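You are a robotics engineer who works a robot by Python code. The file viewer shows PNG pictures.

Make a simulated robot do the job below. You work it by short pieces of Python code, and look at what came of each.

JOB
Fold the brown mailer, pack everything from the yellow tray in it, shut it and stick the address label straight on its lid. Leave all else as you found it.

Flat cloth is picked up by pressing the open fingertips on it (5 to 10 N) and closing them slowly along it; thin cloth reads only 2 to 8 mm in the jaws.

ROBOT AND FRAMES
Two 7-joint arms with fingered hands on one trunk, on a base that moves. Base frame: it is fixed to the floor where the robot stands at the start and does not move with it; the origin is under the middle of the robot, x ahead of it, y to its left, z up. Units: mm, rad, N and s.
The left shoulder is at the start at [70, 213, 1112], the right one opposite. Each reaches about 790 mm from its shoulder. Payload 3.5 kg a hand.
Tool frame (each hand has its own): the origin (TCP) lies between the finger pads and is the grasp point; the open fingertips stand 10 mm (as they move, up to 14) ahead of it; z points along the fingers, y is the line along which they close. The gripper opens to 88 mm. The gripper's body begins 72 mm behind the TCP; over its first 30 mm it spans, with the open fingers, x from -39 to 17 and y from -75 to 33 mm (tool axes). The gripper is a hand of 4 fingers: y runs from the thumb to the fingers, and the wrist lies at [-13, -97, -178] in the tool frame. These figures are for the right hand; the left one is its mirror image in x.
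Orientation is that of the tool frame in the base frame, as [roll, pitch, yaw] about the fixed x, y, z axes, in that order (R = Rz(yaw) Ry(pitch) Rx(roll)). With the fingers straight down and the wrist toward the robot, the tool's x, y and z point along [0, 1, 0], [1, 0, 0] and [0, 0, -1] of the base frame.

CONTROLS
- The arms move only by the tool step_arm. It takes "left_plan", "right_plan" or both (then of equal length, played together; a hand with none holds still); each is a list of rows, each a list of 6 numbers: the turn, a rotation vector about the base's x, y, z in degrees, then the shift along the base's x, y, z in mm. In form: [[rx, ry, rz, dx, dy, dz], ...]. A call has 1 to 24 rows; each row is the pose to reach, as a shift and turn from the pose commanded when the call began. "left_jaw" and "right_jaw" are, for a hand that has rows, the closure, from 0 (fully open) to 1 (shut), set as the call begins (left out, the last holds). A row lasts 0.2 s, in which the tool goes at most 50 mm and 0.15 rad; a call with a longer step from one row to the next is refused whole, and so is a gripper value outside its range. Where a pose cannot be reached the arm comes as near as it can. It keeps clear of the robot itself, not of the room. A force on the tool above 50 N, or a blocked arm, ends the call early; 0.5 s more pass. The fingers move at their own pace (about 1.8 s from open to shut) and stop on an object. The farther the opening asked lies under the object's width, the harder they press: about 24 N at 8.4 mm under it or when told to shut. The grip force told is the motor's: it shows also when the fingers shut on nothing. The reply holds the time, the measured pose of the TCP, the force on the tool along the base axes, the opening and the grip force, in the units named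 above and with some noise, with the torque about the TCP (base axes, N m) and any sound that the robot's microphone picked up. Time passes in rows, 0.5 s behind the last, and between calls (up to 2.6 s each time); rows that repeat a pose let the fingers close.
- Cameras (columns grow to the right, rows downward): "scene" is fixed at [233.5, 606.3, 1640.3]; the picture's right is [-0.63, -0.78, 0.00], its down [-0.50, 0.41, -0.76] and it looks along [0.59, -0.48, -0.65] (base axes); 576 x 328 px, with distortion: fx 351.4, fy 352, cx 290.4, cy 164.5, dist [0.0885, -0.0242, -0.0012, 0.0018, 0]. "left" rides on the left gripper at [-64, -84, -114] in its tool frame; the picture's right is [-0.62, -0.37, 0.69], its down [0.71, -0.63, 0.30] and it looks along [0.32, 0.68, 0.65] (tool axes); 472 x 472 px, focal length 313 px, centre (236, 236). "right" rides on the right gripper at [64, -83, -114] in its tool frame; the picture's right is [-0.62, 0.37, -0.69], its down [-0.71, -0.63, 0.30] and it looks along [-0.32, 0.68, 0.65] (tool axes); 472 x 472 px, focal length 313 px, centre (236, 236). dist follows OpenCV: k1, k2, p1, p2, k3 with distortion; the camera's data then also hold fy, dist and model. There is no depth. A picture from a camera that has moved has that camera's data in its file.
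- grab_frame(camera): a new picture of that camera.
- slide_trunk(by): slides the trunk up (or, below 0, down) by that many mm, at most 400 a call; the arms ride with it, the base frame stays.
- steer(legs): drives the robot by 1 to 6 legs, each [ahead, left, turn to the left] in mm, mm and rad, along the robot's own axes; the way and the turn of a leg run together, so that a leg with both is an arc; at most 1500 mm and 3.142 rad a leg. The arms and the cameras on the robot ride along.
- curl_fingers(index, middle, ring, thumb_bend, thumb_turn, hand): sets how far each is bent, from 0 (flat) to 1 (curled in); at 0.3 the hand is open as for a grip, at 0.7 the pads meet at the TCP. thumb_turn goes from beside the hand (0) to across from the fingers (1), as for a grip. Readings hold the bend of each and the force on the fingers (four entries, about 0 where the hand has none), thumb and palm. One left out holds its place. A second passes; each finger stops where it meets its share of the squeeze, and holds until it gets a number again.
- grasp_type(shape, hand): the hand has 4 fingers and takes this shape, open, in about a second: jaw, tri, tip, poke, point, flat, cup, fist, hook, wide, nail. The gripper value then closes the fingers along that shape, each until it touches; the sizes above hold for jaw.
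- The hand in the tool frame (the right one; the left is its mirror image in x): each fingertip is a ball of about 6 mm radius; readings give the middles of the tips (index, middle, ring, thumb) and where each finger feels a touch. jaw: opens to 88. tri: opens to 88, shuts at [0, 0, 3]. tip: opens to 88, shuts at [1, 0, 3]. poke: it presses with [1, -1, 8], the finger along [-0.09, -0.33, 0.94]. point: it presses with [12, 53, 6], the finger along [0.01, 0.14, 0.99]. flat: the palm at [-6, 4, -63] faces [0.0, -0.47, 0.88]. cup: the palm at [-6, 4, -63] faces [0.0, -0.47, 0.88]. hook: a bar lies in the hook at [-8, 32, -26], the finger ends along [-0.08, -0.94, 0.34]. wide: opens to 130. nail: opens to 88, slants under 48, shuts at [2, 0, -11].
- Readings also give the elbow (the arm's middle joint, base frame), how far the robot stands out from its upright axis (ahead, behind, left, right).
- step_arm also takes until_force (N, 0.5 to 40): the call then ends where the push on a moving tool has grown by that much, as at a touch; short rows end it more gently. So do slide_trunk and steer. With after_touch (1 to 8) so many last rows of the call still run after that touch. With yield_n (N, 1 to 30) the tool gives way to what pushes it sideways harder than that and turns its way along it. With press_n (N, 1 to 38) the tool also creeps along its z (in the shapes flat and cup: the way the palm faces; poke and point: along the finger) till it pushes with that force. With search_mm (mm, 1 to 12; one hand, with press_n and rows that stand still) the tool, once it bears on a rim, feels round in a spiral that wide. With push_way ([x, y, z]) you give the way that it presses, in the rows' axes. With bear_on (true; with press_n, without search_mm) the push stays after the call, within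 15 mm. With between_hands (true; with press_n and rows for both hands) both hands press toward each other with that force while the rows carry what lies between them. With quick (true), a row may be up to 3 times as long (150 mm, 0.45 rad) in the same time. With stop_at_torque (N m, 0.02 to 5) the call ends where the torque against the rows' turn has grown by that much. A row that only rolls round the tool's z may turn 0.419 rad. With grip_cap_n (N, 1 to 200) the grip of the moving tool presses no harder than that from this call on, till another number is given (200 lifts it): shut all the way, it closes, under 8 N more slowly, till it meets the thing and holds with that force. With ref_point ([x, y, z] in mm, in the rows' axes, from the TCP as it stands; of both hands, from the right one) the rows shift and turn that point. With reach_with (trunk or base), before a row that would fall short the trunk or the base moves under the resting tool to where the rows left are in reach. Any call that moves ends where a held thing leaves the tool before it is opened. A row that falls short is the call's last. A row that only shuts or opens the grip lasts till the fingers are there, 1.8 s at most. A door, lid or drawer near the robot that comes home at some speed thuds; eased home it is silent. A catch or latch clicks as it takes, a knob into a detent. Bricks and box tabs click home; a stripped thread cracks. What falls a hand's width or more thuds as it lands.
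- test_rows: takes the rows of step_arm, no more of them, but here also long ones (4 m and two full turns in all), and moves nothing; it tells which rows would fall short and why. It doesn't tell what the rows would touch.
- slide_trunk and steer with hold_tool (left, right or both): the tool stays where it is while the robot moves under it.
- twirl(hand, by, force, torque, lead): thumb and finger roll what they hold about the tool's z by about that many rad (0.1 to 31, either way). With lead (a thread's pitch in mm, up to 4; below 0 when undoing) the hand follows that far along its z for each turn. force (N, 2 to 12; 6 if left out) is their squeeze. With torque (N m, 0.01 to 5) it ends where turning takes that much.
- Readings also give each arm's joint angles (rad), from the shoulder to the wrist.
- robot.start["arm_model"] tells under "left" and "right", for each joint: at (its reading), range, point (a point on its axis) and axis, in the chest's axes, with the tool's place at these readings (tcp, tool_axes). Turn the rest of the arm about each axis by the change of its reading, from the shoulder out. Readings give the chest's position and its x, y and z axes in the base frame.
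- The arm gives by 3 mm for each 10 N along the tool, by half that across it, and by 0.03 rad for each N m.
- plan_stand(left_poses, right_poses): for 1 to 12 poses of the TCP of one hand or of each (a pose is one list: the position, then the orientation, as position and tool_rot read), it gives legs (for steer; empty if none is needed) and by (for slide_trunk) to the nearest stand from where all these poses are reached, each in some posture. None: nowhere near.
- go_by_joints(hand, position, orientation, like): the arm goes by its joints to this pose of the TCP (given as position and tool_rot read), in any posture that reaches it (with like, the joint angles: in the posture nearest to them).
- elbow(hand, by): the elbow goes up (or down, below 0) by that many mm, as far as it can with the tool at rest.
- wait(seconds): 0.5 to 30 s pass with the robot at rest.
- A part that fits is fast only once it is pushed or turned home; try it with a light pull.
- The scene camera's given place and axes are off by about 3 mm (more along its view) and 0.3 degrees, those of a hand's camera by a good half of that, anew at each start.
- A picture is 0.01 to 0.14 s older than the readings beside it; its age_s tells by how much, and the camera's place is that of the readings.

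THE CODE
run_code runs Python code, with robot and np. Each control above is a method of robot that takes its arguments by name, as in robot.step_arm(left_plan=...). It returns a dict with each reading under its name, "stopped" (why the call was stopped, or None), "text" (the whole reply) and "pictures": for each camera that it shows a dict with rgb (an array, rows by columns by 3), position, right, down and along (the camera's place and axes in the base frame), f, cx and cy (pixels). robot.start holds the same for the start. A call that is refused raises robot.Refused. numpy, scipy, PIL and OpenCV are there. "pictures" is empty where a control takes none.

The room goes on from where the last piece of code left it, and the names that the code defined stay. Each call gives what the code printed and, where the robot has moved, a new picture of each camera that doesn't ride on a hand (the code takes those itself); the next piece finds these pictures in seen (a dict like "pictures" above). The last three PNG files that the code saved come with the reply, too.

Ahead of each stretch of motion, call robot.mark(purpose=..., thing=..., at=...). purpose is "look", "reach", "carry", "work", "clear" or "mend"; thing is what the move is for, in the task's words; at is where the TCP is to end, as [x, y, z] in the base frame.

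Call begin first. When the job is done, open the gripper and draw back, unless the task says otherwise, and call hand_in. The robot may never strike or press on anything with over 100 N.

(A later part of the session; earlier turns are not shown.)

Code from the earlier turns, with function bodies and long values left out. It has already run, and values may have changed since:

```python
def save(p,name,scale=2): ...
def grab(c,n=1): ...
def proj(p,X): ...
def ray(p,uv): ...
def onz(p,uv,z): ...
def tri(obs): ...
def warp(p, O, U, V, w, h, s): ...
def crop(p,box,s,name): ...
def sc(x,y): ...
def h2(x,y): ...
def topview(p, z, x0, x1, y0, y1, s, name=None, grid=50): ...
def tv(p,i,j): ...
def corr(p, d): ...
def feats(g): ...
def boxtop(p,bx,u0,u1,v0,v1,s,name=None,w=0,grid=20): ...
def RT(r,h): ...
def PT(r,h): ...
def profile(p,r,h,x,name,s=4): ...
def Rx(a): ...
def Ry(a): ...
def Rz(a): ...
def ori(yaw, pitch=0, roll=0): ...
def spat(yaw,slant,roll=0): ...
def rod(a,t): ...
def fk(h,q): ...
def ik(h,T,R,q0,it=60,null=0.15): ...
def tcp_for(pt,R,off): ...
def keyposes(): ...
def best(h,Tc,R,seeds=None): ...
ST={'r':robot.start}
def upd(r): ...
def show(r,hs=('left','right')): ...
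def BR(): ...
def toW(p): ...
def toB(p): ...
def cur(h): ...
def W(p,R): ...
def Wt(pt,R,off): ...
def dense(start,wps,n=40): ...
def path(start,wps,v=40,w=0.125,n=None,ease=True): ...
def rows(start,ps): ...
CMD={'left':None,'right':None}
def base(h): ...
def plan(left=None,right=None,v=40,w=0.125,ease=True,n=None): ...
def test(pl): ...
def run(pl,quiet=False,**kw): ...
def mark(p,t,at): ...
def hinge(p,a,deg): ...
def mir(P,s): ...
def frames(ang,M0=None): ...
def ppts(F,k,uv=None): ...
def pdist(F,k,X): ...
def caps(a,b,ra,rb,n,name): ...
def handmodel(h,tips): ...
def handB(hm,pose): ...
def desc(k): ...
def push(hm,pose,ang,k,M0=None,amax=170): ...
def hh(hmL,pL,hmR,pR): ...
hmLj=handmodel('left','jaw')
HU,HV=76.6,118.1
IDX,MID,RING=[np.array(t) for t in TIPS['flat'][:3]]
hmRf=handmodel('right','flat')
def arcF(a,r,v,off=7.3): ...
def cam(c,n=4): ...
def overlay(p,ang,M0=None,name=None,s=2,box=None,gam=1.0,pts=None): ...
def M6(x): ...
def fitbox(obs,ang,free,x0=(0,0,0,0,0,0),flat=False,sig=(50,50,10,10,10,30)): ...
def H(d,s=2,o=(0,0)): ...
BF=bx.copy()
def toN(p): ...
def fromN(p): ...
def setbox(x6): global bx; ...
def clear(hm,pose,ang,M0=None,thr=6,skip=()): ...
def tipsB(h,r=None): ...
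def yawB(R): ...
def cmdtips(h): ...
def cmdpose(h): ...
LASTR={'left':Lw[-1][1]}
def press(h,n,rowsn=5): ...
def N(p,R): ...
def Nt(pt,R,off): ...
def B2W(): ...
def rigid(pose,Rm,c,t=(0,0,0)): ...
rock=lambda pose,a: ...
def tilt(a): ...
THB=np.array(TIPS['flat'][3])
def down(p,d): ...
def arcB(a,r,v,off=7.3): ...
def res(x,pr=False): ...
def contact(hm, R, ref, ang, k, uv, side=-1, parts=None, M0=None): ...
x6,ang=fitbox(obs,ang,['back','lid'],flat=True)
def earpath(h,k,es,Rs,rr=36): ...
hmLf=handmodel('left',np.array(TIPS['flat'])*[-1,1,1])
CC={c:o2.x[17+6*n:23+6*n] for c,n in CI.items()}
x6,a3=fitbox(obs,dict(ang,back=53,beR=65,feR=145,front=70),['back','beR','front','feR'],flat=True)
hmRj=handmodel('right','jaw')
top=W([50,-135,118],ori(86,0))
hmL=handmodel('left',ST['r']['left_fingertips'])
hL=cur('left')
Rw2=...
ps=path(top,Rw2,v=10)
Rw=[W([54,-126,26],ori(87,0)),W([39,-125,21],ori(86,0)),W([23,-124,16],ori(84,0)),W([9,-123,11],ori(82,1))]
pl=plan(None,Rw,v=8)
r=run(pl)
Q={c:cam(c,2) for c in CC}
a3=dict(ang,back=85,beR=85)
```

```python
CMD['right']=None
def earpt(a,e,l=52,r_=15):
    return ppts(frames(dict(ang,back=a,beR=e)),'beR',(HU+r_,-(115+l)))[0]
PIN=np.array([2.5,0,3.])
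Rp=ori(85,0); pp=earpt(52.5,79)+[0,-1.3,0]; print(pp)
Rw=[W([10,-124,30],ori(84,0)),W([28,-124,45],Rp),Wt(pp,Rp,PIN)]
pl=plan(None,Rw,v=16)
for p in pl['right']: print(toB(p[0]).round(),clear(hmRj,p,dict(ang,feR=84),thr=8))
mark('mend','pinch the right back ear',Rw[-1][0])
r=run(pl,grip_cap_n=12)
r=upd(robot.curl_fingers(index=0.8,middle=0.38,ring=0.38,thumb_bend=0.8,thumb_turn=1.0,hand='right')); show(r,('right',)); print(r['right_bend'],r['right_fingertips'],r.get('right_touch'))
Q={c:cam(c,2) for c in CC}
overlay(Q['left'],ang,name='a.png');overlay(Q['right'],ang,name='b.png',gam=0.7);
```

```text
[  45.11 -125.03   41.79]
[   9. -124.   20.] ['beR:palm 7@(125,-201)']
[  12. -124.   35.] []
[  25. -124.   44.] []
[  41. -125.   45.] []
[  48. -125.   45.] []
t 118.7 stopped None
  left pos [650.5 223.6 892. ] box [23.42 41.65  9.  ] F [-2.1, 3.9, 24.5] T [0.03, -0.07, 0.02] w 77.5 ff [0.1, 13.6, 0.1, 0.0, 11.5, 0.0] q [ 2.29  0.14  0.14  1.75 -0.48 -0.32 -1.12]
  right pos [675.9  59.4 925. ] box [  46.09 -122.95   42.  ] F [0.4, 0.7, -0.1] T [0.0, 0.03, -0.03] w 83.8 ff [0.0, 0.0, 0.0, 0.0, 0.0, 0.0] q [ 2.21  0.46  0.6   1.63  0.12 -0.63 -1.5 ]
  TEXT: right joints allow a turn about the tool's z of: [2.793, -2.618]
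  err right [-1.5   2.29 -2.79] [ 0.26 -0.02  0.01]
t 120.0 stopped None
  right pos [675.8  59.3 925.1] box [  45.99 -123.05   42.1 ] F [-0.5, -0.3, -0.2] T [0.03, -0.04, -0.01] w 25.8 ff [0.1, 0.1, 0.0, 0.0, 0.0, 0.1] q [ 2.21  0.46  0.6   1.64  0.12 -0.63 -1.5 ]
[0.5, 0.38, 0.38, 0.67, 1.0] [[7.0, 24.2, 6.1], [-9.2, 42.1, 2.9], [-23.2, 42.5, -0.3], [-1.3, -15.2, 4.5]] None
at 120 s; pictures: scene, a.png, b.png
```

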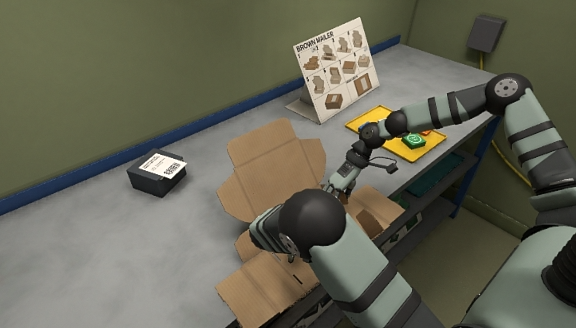

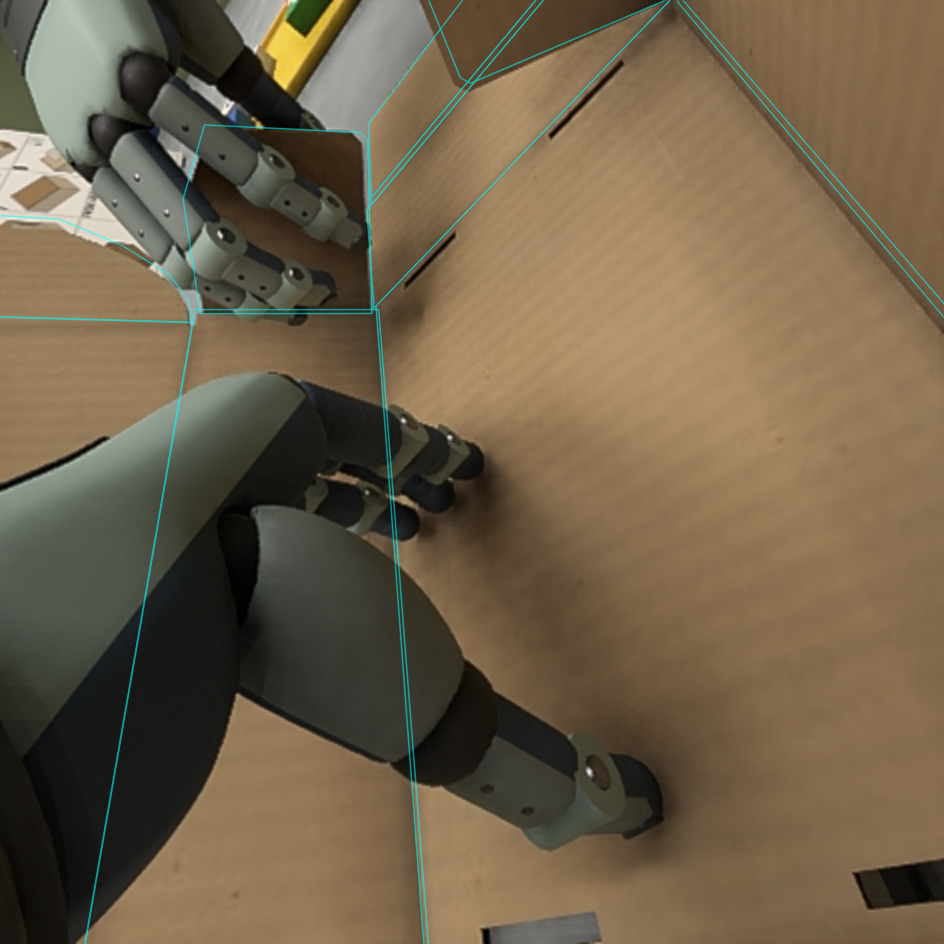

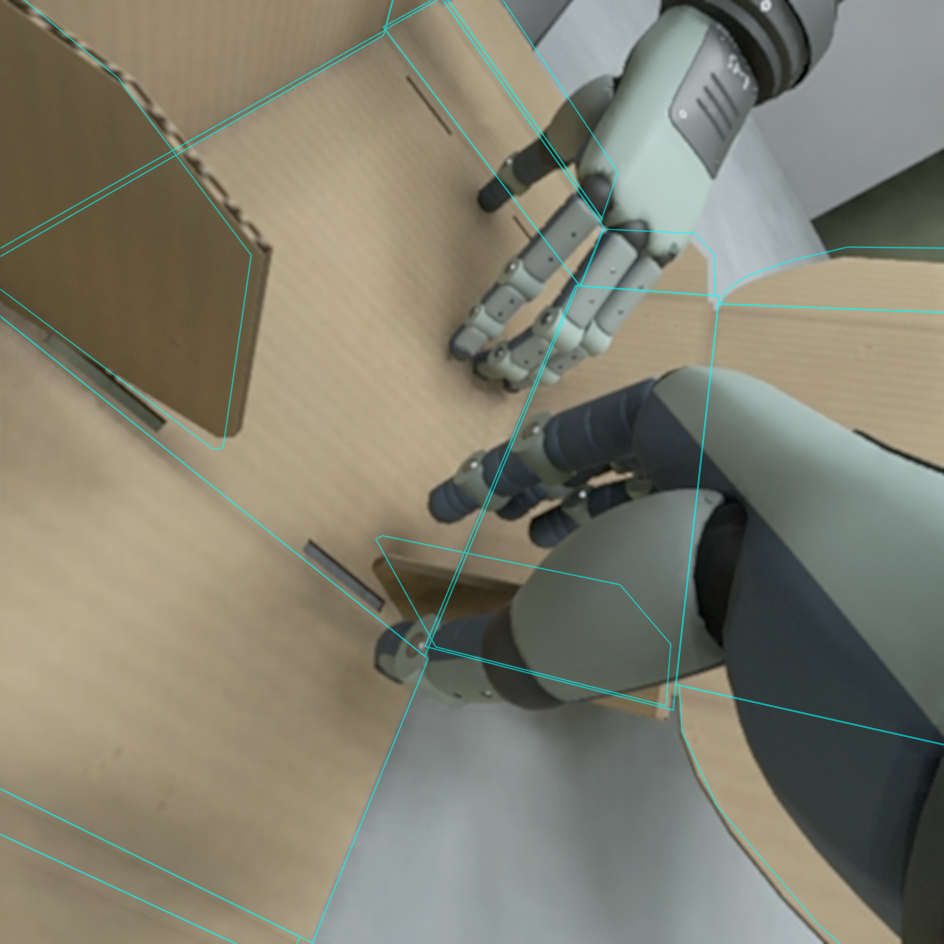

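```python
r=upd(robot.wait(seconds=0.8)); show(r,('right',)); print(r['right_bend'],r['right_fingertips'],r.get('right_touch'),r['right_grasp_force'])
Q={c:cam(c,2) for c in CC}
overlay(Q['left'],ang,name='a.png');overlay(Q['right'],None,name='b.png',gam=0.7);
```

```text
t 120.8 stopped None
  right pos [676.2  59.2 924.5] box [  46.39 -123.16   41.5 ] F [-0.1, -0.4, -0.7] T [0.01, -0.01, -0.01] w 0.1 ff [4.2, 0.0, 0.1, 0.1, 4.5, 0.0] q [ 2.21  0.46  0.6   1.64  0.12 -0.62 -1.5 ]
[0.62, 0.38, 0.38, 0.76, 1.0] [[5.7, 14.2, 4.3], [-9.2, 42.1, 2.9], [-23.2, 42.5, -0.3], [2.4, 3.2, -0.9]] [[6.6, 10.1, 4.1], None, None, [2.3, 6.7, -1.2]] 4.3
at 121 s; pictures: scene, a.png, b.png
```

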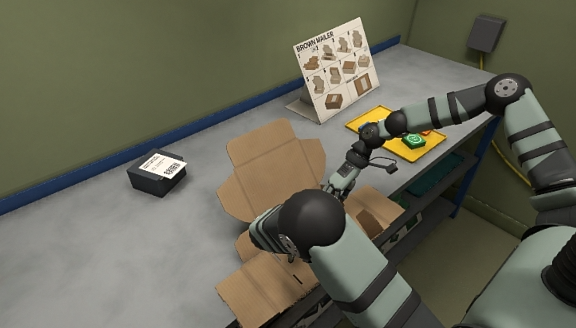

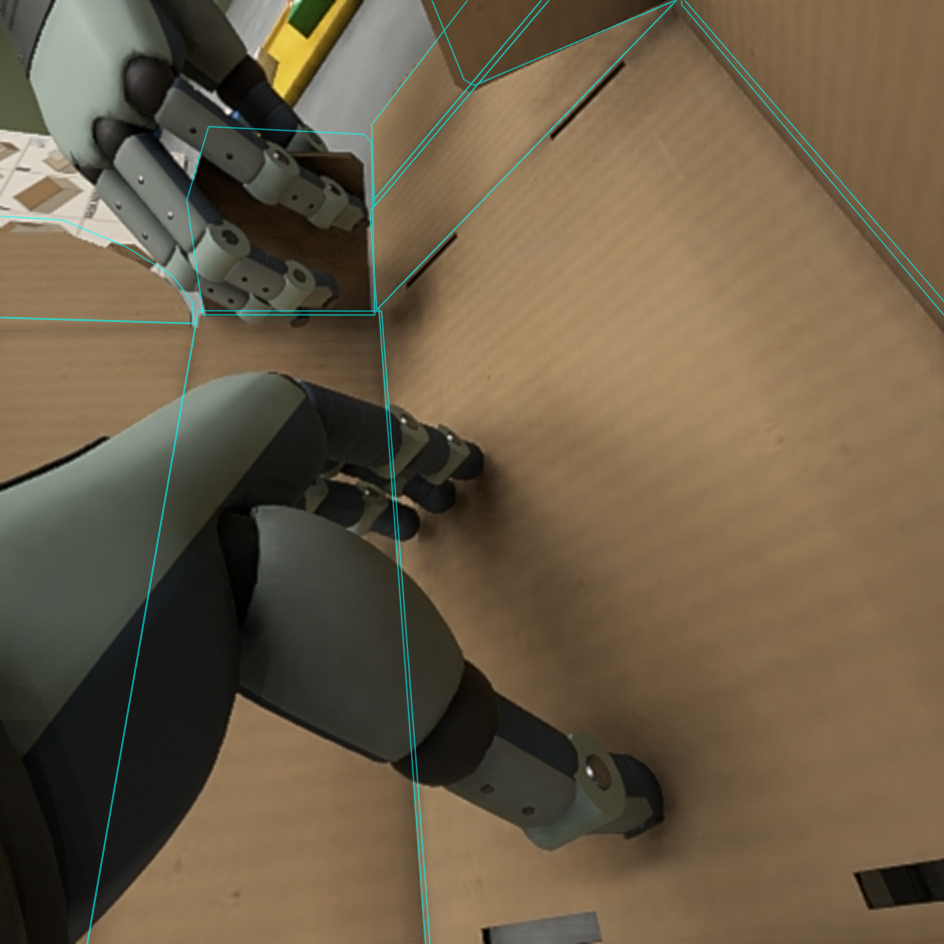

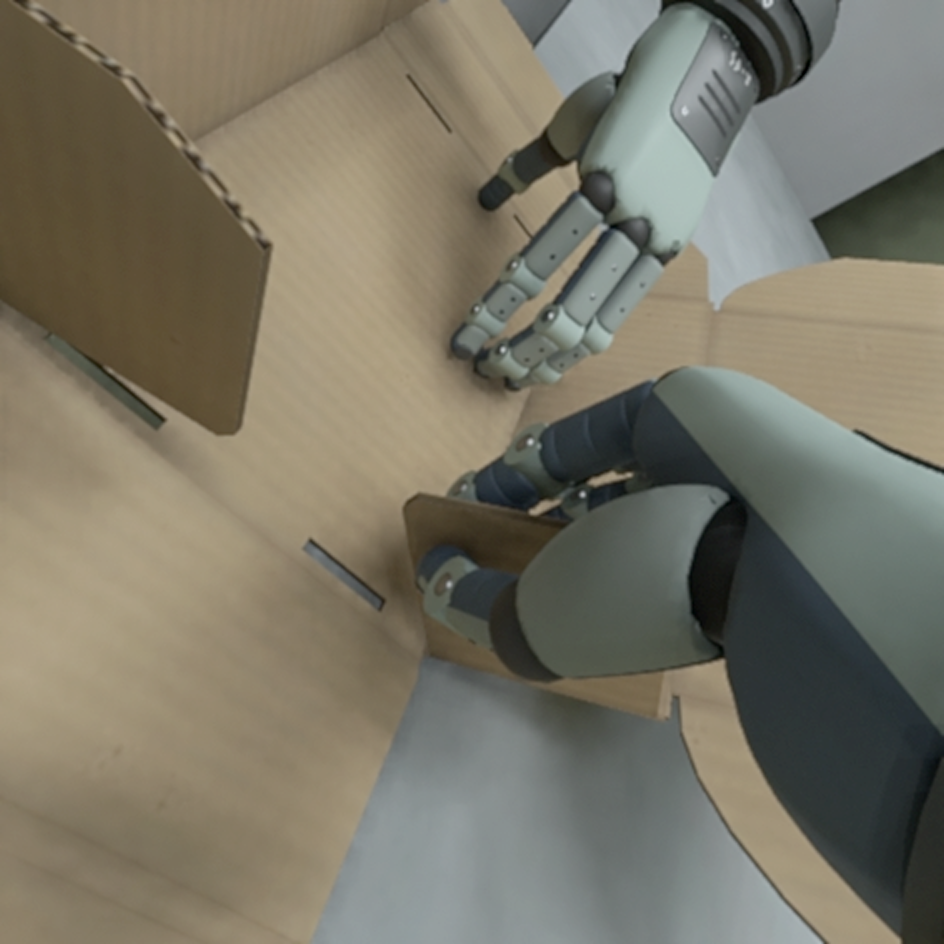

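```python
CMD['right']=None; T0,Rc=cur('right'); PIN=np.array([4.5,8.4,1.5]); p0=toB(T0+Rc@PIN); print(p0)
c=np.array([HU,0,-1.3]); Rw=[]
for d,pt in ((10,-1),(20,-2.5),(30,-4),(38,-5)):
    p=c+Ry(-d)@(p0-c); p[1]=-115.5; Rw.append(Wt(p,ori(85,pt),PIN)); print(p.round(1))
pl=plan(None,Rw,v=6); mark('work','pull the back wall upright by its right ear',Rw[-1][0])
r=run(pl,grip_cap_n=200); print(r['right_bend'],r['right_fingertips'],r.get('right_touch'),tipsB('right')); LASTR['right']=Rw[-1][1]
Q={c:cam(c,2) for c in CC}; a3=dict(ang,back=90,beR=90,feR=84)
overlay(Q['left'],a3,name='a.png');overlay(Q['right'],a3,name='b.png');overlay(Q['scene'],a3,name='c.png',s=5,box=(180,100,420,328));
```

```text
[  42.66 -114.38   40.03]
[  36.  -115.5   33.5]
[  30.6 -115.5   25.9]
[  26.5 -115.5   17.5]
[  24.4 -115.5   10.4]
t 122.7 stopped None
  left pos [650.5 223.4 892. ] box [23.41 41.45  9.  ] F [-3.7, 3.6, 25.1] T [-0.02, -0.07, 0.06] w 77.7 ff [0.0, 13.6, 0.0, 0.1, 10.9, 0.1] q [ 2.29  0.14  0.14  1.75 -0.48 -0.32 -1.12]
  right pos [659.7  57.  898.7] box [  29.85 -125.08   15.7 ] F [1.0, -1.9, 1.9] T [0.11, -0.08, -0.05] w 0.1 ff [8.9, 0.0, 0.1, 0.0, 9.5, 0.0] q [ 2.21  0.41  0.56  1.7   0.15 -0.55 -1.5 ]
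  TEXT: right joints allow a turn about the tool's z of: [2.793, -2.269]
  err right [ 1.69 -0.98  3.1 ] [ 0.36 -0.31  0.12]
[0.57, 0.38, 0.38, 0.82, 1.0] [[6.7, 17.1, 4.7], [-9.2, 42.1, 2.9], [-23.2, 42.5, -0.3], [3.7, 7.0, -2.3]] [[6.8, 15.7, 4.6], None, None, [4.1, 11.2, -3.4]] [[  24.63 -107.91    9.61]
 [  42.6   -84.29    9.47]
 [  56.59  -84.83   12.69]
 [  26.77 -117.63   17.41]]
at 123 s; pictures: scene, a.png, b.png, c.png
```

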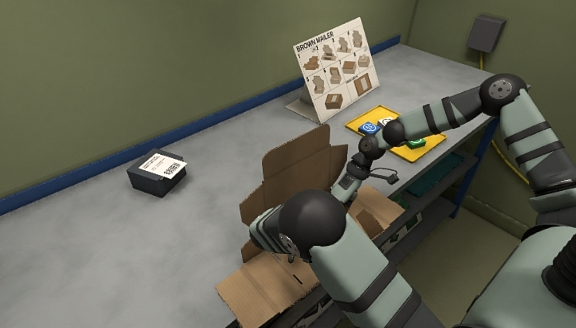

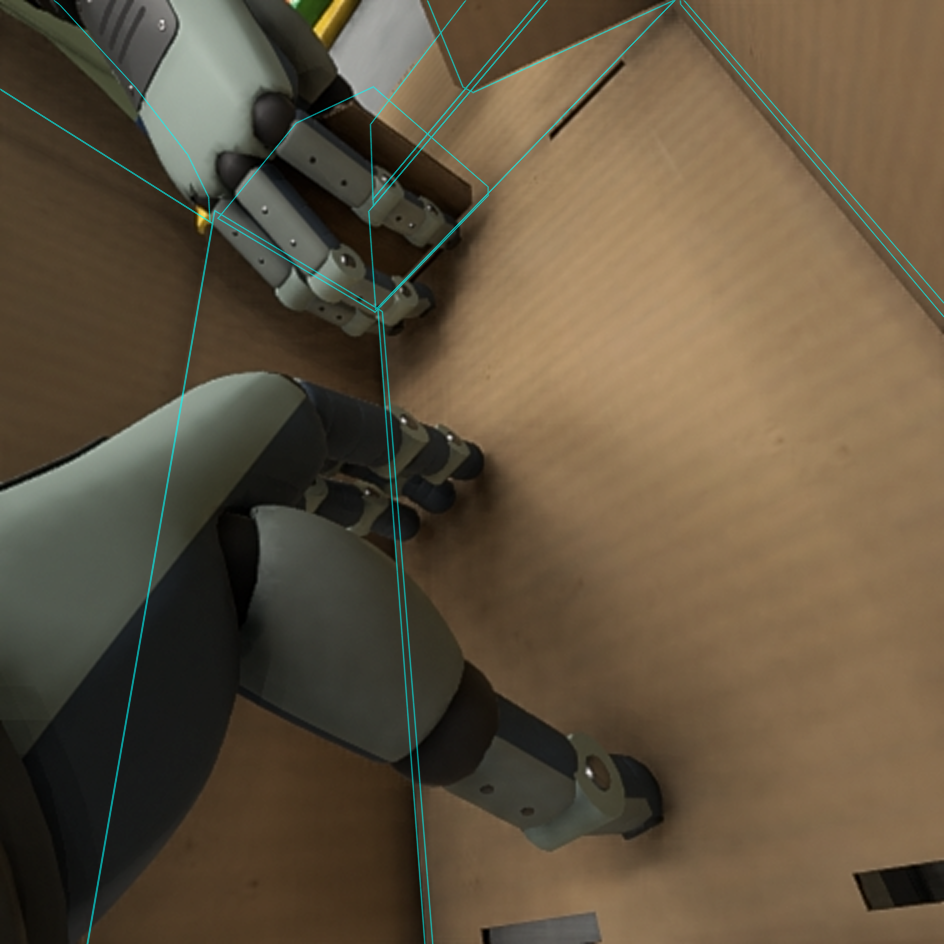

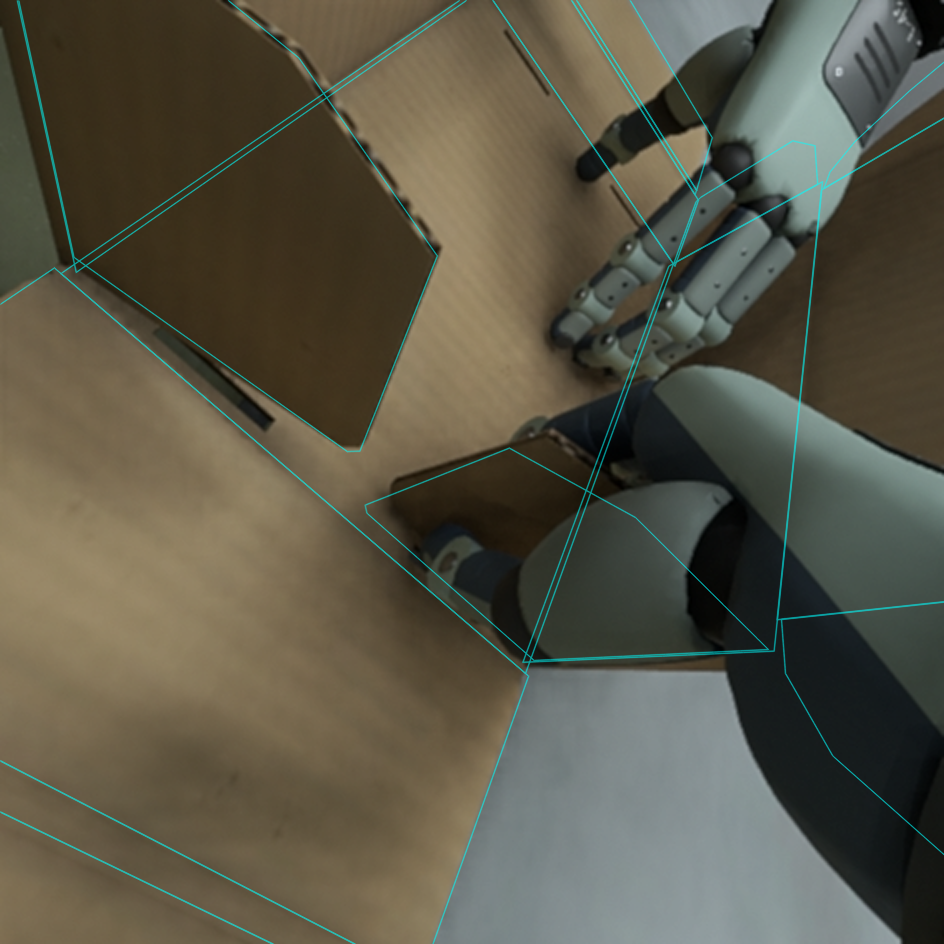

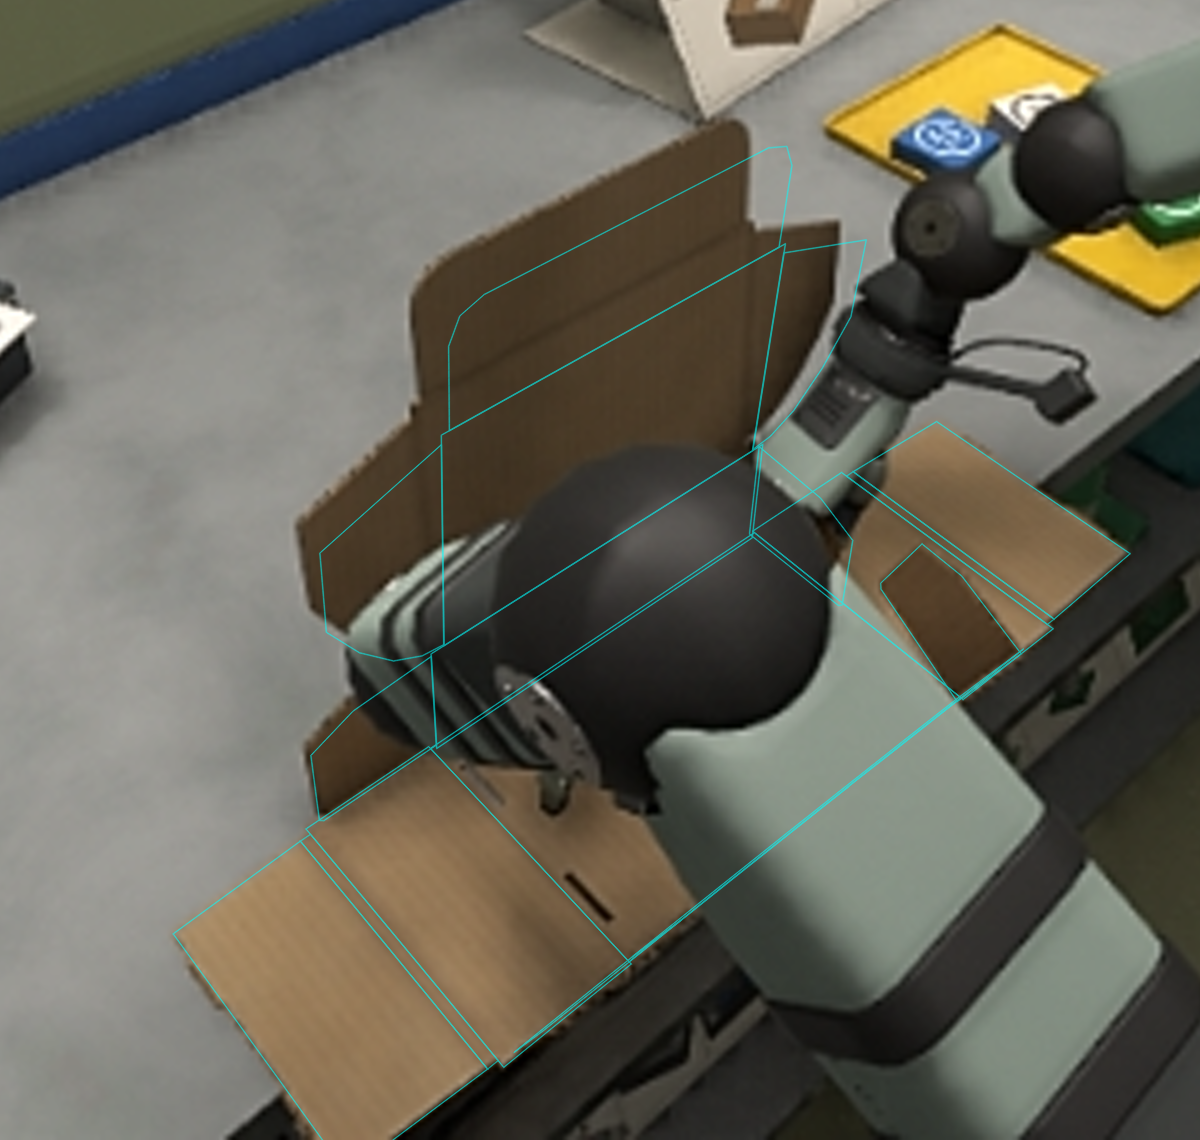

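```python
mark('work','hold the brown mailer base and back wall',toW([29,-125,11]))
r=press('right',23); print(r['right_fingertips'],r.get('right_touch'))
Q={c:cam(c,2) for c in CC}
overlay(Q['left'],a3,name='a.png');overlay(Q['right'],a3,name='b.png');overlay(Q['scene'],a3,name='c.png',s=5,box=(180,100,420,328));
```

```text
t 124.3 stopped None
  right pos [659.   60.2 895.6] box [  29.21 -121.87   12.6 ] F [-1.1, -0.5, 21.6] T [0.5, 0.1, -0.02] w 0.1 ff [22.8, 4.8, 0.1, 0.0, 8.0, 0.0] q [ 2.19  0.42  0.56  1.69  0.13 -0.54 -1.51]
  TEXT: right joints allow a turn about the tool's z of: [2.793, -2.269]
[0.59, 0.39, 0.38, 0.78, 1.0] [[23.5, -105.9, 6.4], [41.1, -82.8, 6.7], [55.8, -81.5, 10.5], [26.5, -116.5, 14.1]]
[[7.0, 15.8, 5.2], [-8.6, 40.2, 3.5], [-23.2, 42.5, -0.3], [3.1, 5.0, -1.8]] [[8.6, 16.0, 8.2], [-7.0, 39.5, 10.2], None, [2.8, 9.2, -2.3]]
at 124 s; pictures: scene, a.png, b.png, c.png
```

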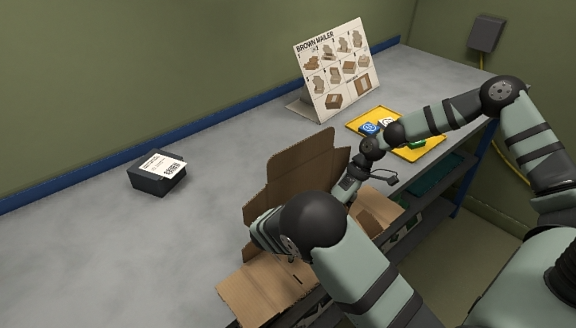

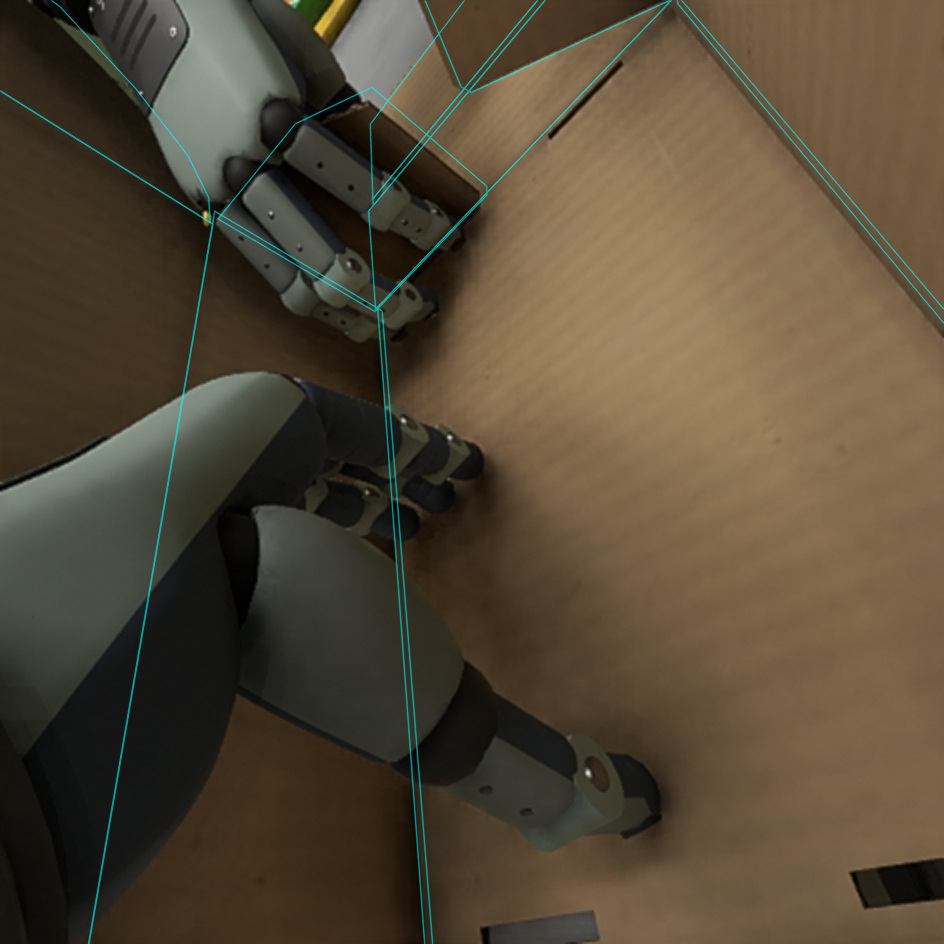

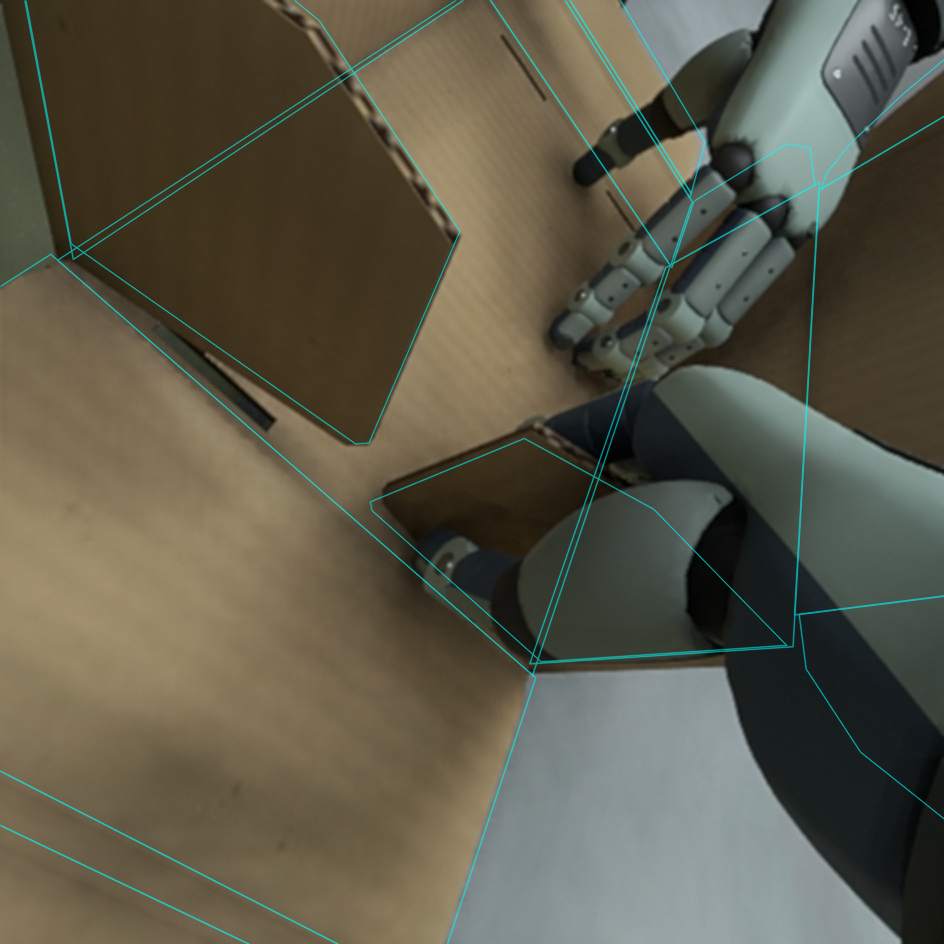

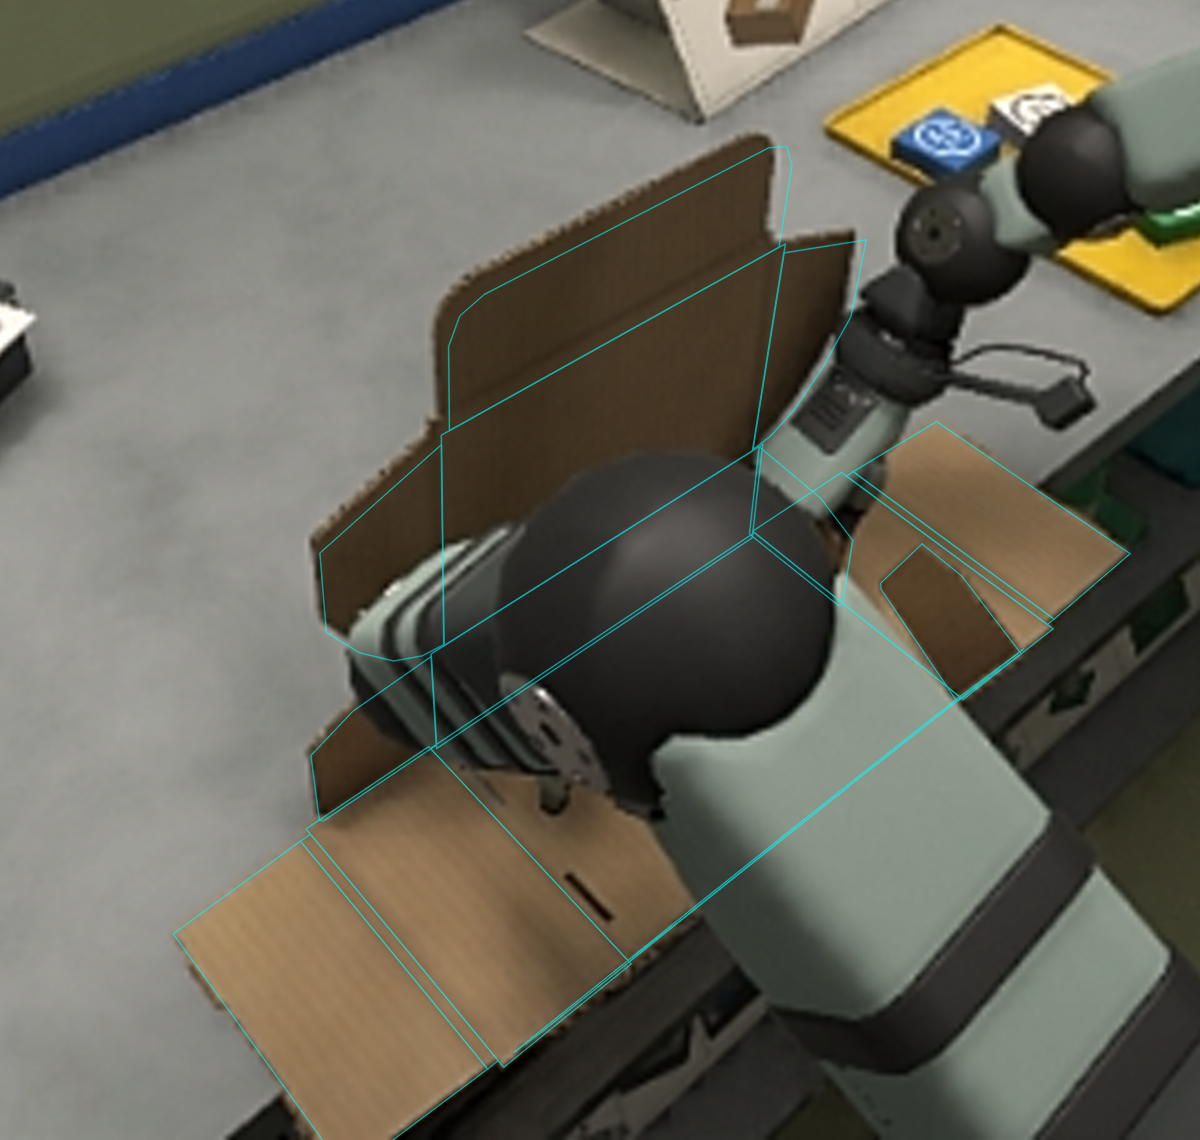

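```python
ang.update(back=88.5,beR=93,feR=84,lid=2)
MIDL=MID*[-1,1,1]; IDXL=IDX*[-1,1,1]; RINGL=RING*[-1,1,1]; THBL=THB*[-1,1,1]
CMD['left']=cmdpose('left'); T0,R0_=CMD['left']
es=[(0,50),(30,46),(60,44),(90,52),(112,60),(138,62),(164,60)]
EW=earpath('left','beL',es,[spat(-85,8),spat(-87,8),spat(-88,8),spat(-88,8),spat(-86,8),spat(-83,8),spat(-78,8)])
pre=(EW[0][0]+BR()@np.array([10,2,0]),EW[0][1])
outp=W([10,262,36],ori(-78,14))
Lw=[(np.r_[T0[:2],BF[2]+18],R0_),W([17,70,32],ori(-72,2)),W([12,180,36],ori(-75,7)),outp]
pl=plan(Lw,None,v=42)
for p in pl['left']: print(toB(p[0]).round(),clear(hmLj,p,ang,thr=10,skip=('bench',)))
print(clear(hmLf,outp,ang,thr=12))
Lw2=[Wt([50,205,44],spat(-80,11),MIDL),Wt([100,204,38],spat(-82,8),MIDL),Wt([118,188,37],spat(-84,8),MIDL),pre]
p2=path(outp,Lw2,v=35)
for p in p2: print(toB(p[0]+p[1]@MIDL).round(),clear(hmLf,p,ang,thr=10))
a3=dict(ang); pe=path(pre,EW,v=14)
for p in pe:
    a3,who=push(hmLf,p,a3,'beL'); print(toB(p[0]+p[1]@MIDL).round(),a3.get('beL'),who,clear(hmLf,p,a3,thr=6,skip=('beL',)))
t=test({'left':pl['left']+p2+pe})
```

```text
[22. 42. 17.] ['base:thumb 9@(7,90)', 'back:ring1 7@(130,7)']
[16. 78. 33.] []
[ 14. 119.  35.] []
[ 13. 161.  36.] []
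[ 11. 202.  36.] []
[ 10. 243.  36.] []
[ 10. 262.  36.] []
[]
[ 38. 193.  62.] []
[ 51. 205.  44.] []
[ 78. 205.  39.] []
[105. 203.  38.] []
[118. 180.  36.] []
[118. 167.  34.] ['beL:index 10@(119,192)']
[111. 165.  34.] None None []
[ 97. 165.  34.] 9 beL:index@(117,185) []
[ 82. 165.  35.] 23 beL:index@(113,174) []
[ 67. 164.  35.] 35 beL:index@(113,179) []
[ 56. 157.  35.] 47 beL:index@(113,179) []
[ 46. 147.  36.] 59 beL:index@(113,180) []
[ 36. 137.  36.] 71 beL:middle@(113,161) []
[ 28. 127.  36.] 85 beL:middle@(113,165) []
[ 22. 115.  36.] 98 beL:middle@(113,170) []
[ 19. 103.  36.] 109 beL:middle@(113,174) []
[21. 90. 36.] 123 beL:ring@(114,157) []
[27. 77. 36.] 139 beL:ring@(114,159) []
[37. 66. 36.] 156 beL:ring@(114,160) []
[43. 63. 36.] 165 beL:ring@(113,160) []
27 rows: every row is in reach
left fingertips at the last pose, as now bent (base frame): [[649.0, 274.0, 886.0], [663.0, 276.0, 886.0], [676.0, 280.0, 889.0], [633.0, 365.0, 855.0]]
at 124 s; pictures: scene
```

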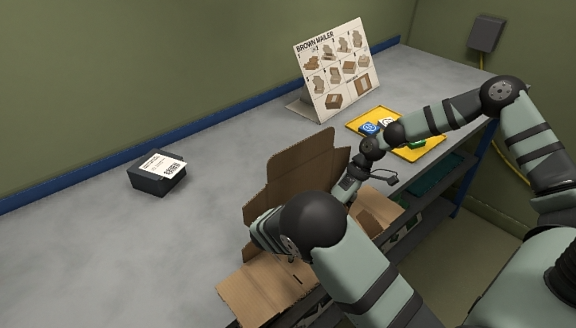

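```python
mark('reach','left back ear',pre[0])
r=run(pl,quiet=True)
r=upd(robot.grasp_type(shape='flat',hand='left')); CMD['left']=None
r=run(plan(Lw2,None,v=35)); print(tipsB('left'))
Q={c:cam(c,2) for c in CC}
overlay(Q['left'],ang,name='a.png');overlay(Q['right'],ang,name='b.png');overlay(Q['scene'],ang,name='c.png',s=5,box=(180,100,420,328));
```

```text
t 130.8 stopped None
  left pos [725.5 424.  867.8] box [101.73 240.78 -15.2 ] F [0.6, 0.1, -1.1] T [-0.01, 0.01, 0.02] w 80.6 ff [0.0, 0.1, 0.0, 0.0, 0.1, 0.1] q [ 1.5   0.63  0.84  0.56 -0.59 -1.44 -1.42]
  right pos [662.   59.3 894.8] box [  32.19 -122.82   11.8 ] F [-0.8, -3.3, 24.1] T [0.8, -0.07, -0.09] w 0.1 ff [21.5, 13.0, 0.0, 0.0, 12.4, 0.0] q [ 2.2   0.42  0.56  1.7   0.12 -0.53 -1.51]
  TEXT: left joints allow a turn about the tool's z of: [0.175, -3.84]
  err left [ 0.16 -2.75 -3.1 ] [ 0.27 -0.14 -0.11]
[[ 97.42 171.    31.58]
 [116.8  163.96  30.29]
 [133.97 173.22  32.12]
 [ 70.64 206.99  38.01]]
at 131 s; pictures: scene, a.png, b.png, c.png
```

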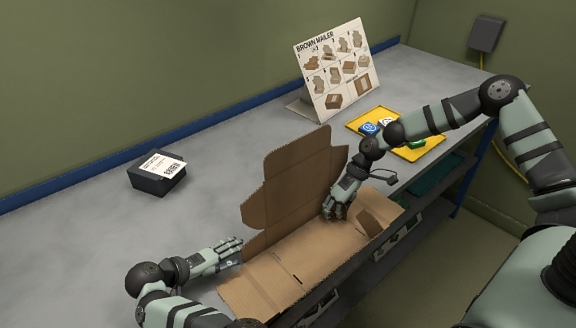

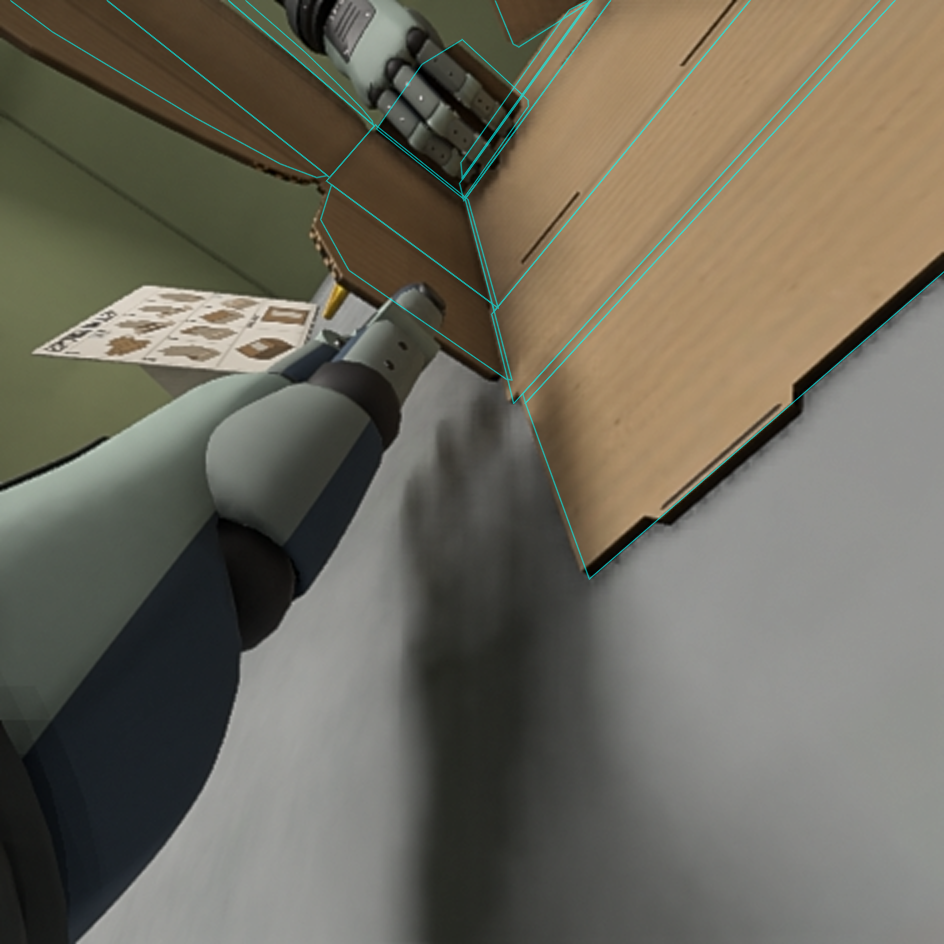

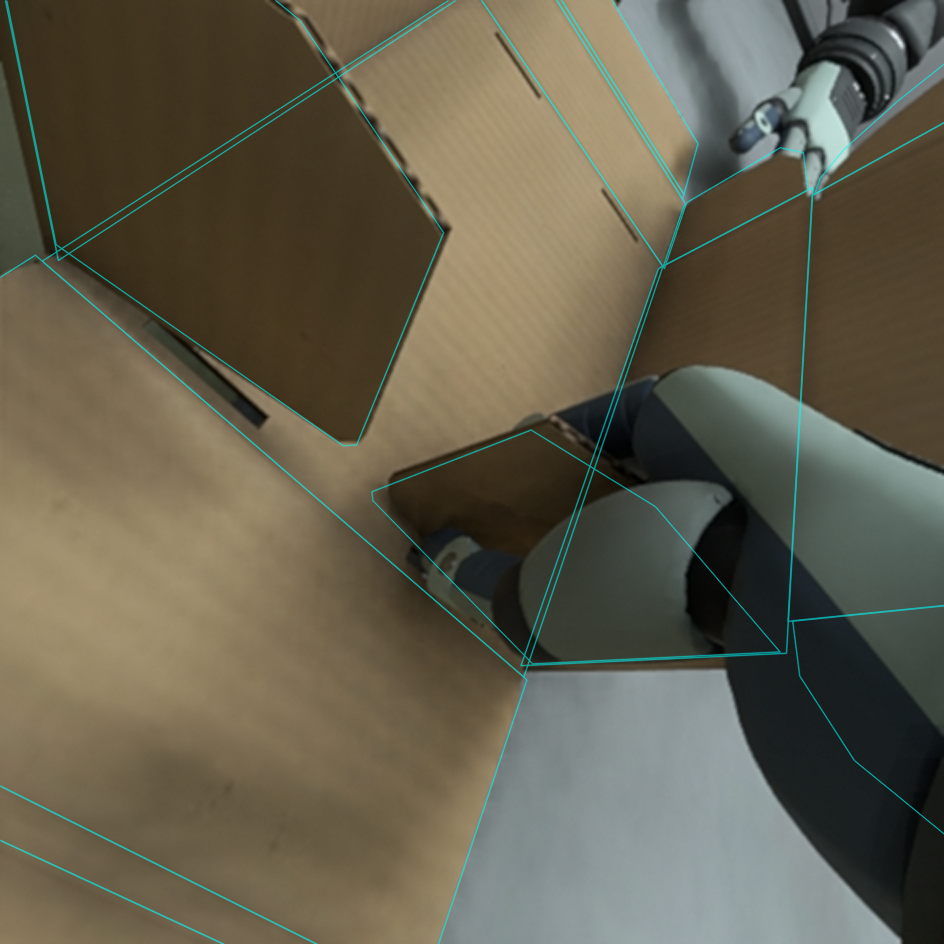

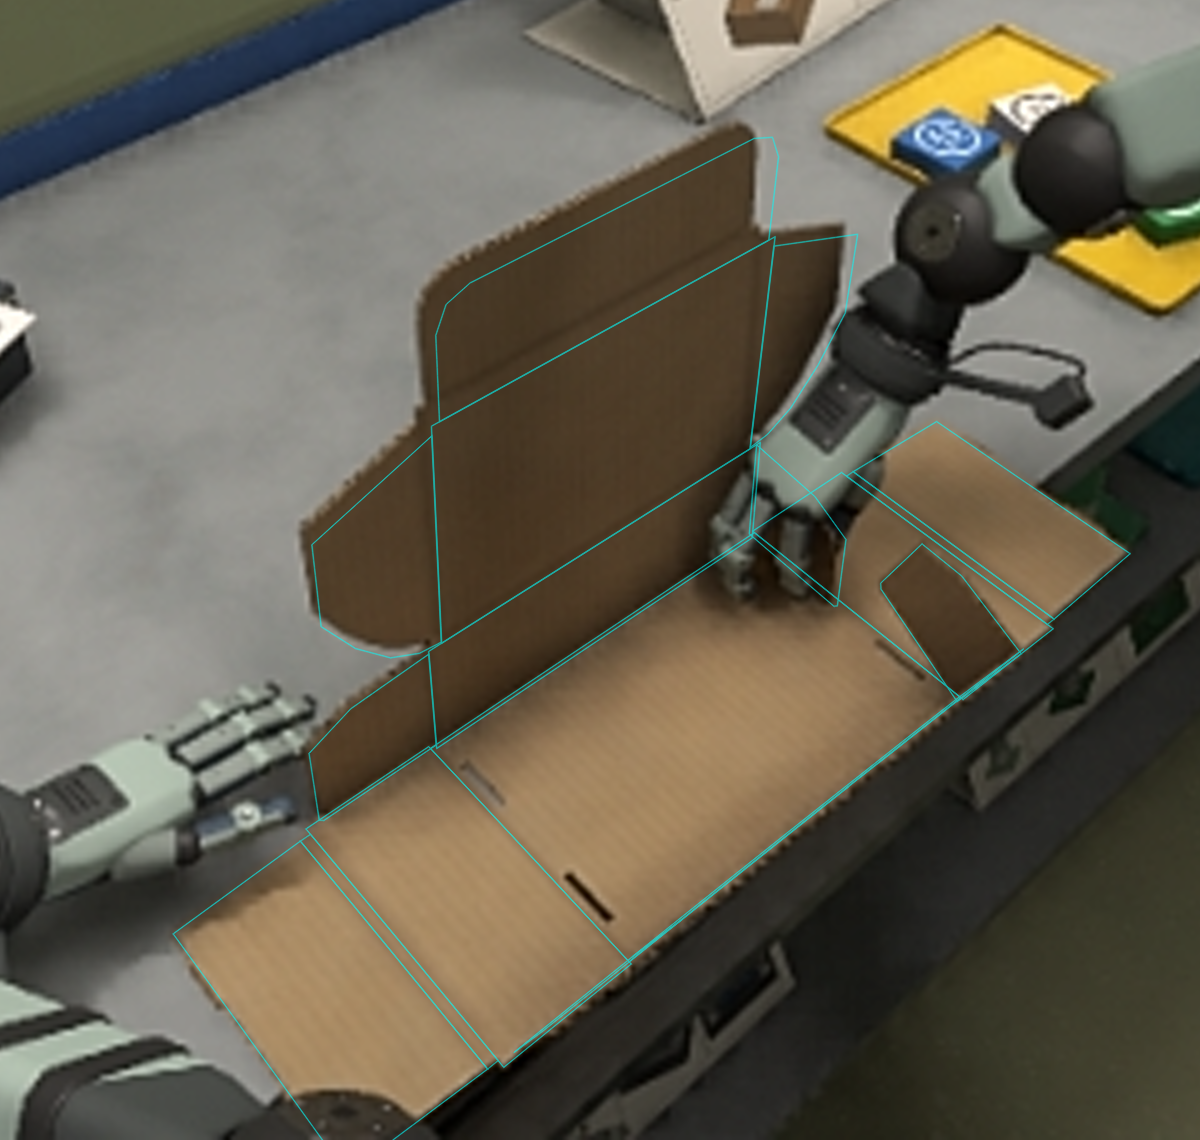

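```python
ang.update(back=86.5); CMD['left']=None
EW=earpath('left','beL',es,[spat(-85,8),spat(-87,8),spat(-88,8),spat(-88,8),spat(-86,8),spat(-83,8),spat(-78,8)])
pl=plan(EW,None,v=14); pl['left']+=[pl['left'][-1]]
mark('work','fold the left back ear in',EW[-1][0])
r=run(pl); print(r.get('left_touch'),tipsB('left'))
Q={c:cam(c,2) for c in CC}; a3=dict(ang,beL=160)
overlay(Q['left'],a3,name='a.png');overlay(Q['right'],a3,name='b.png');overlay(Q['scene'],a3,name='c.png',s=5,box=(180,100,420,328));
```

```text
t 134.2 stopped None
  left pos [642.5 321.1 874.1] box [ 17.03 139.27  -8.9 ] F [-1.1, -0.8, -0.6] T [0.01, -0.03, -0.03] w 80.6 ff [0.1, 0.0, 1.0, 0.0, 0.0, 0.1] q [ 2.1   0.54  0.04  1.59 -0.82 -0.57 -1.41]
  right pos [662.2  59.6 894.8] box [  32.4  -122.52   11.8 ] F [-0.8, -1.8, 23.2] T [0.86, -0.1, -0.07] w 0.1 ff [17.0, 15.2, 0.1, 0.2, 11.7, 0.0] q [ 2.2   0.43  0.56  1.7   0.12 -0.53 -1.51]
  TEXT: left joints allow a turn about the tool's z of: [2.443, -5.585]
  err left [-1.98  2.6   0.36] [-0.09 -0.26 -0.  ]
[None, None, [30.9, 88.3, -19.3], None] [[ 21.49  70.27  37.14]
 [ 41.71  65.1   35.5 ]
 [ 57.26  76.53  38.94]
 [ -9.77 102.24  44.49]]
at 134 s; pictures: scene, a.png, b.png, c.png
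```

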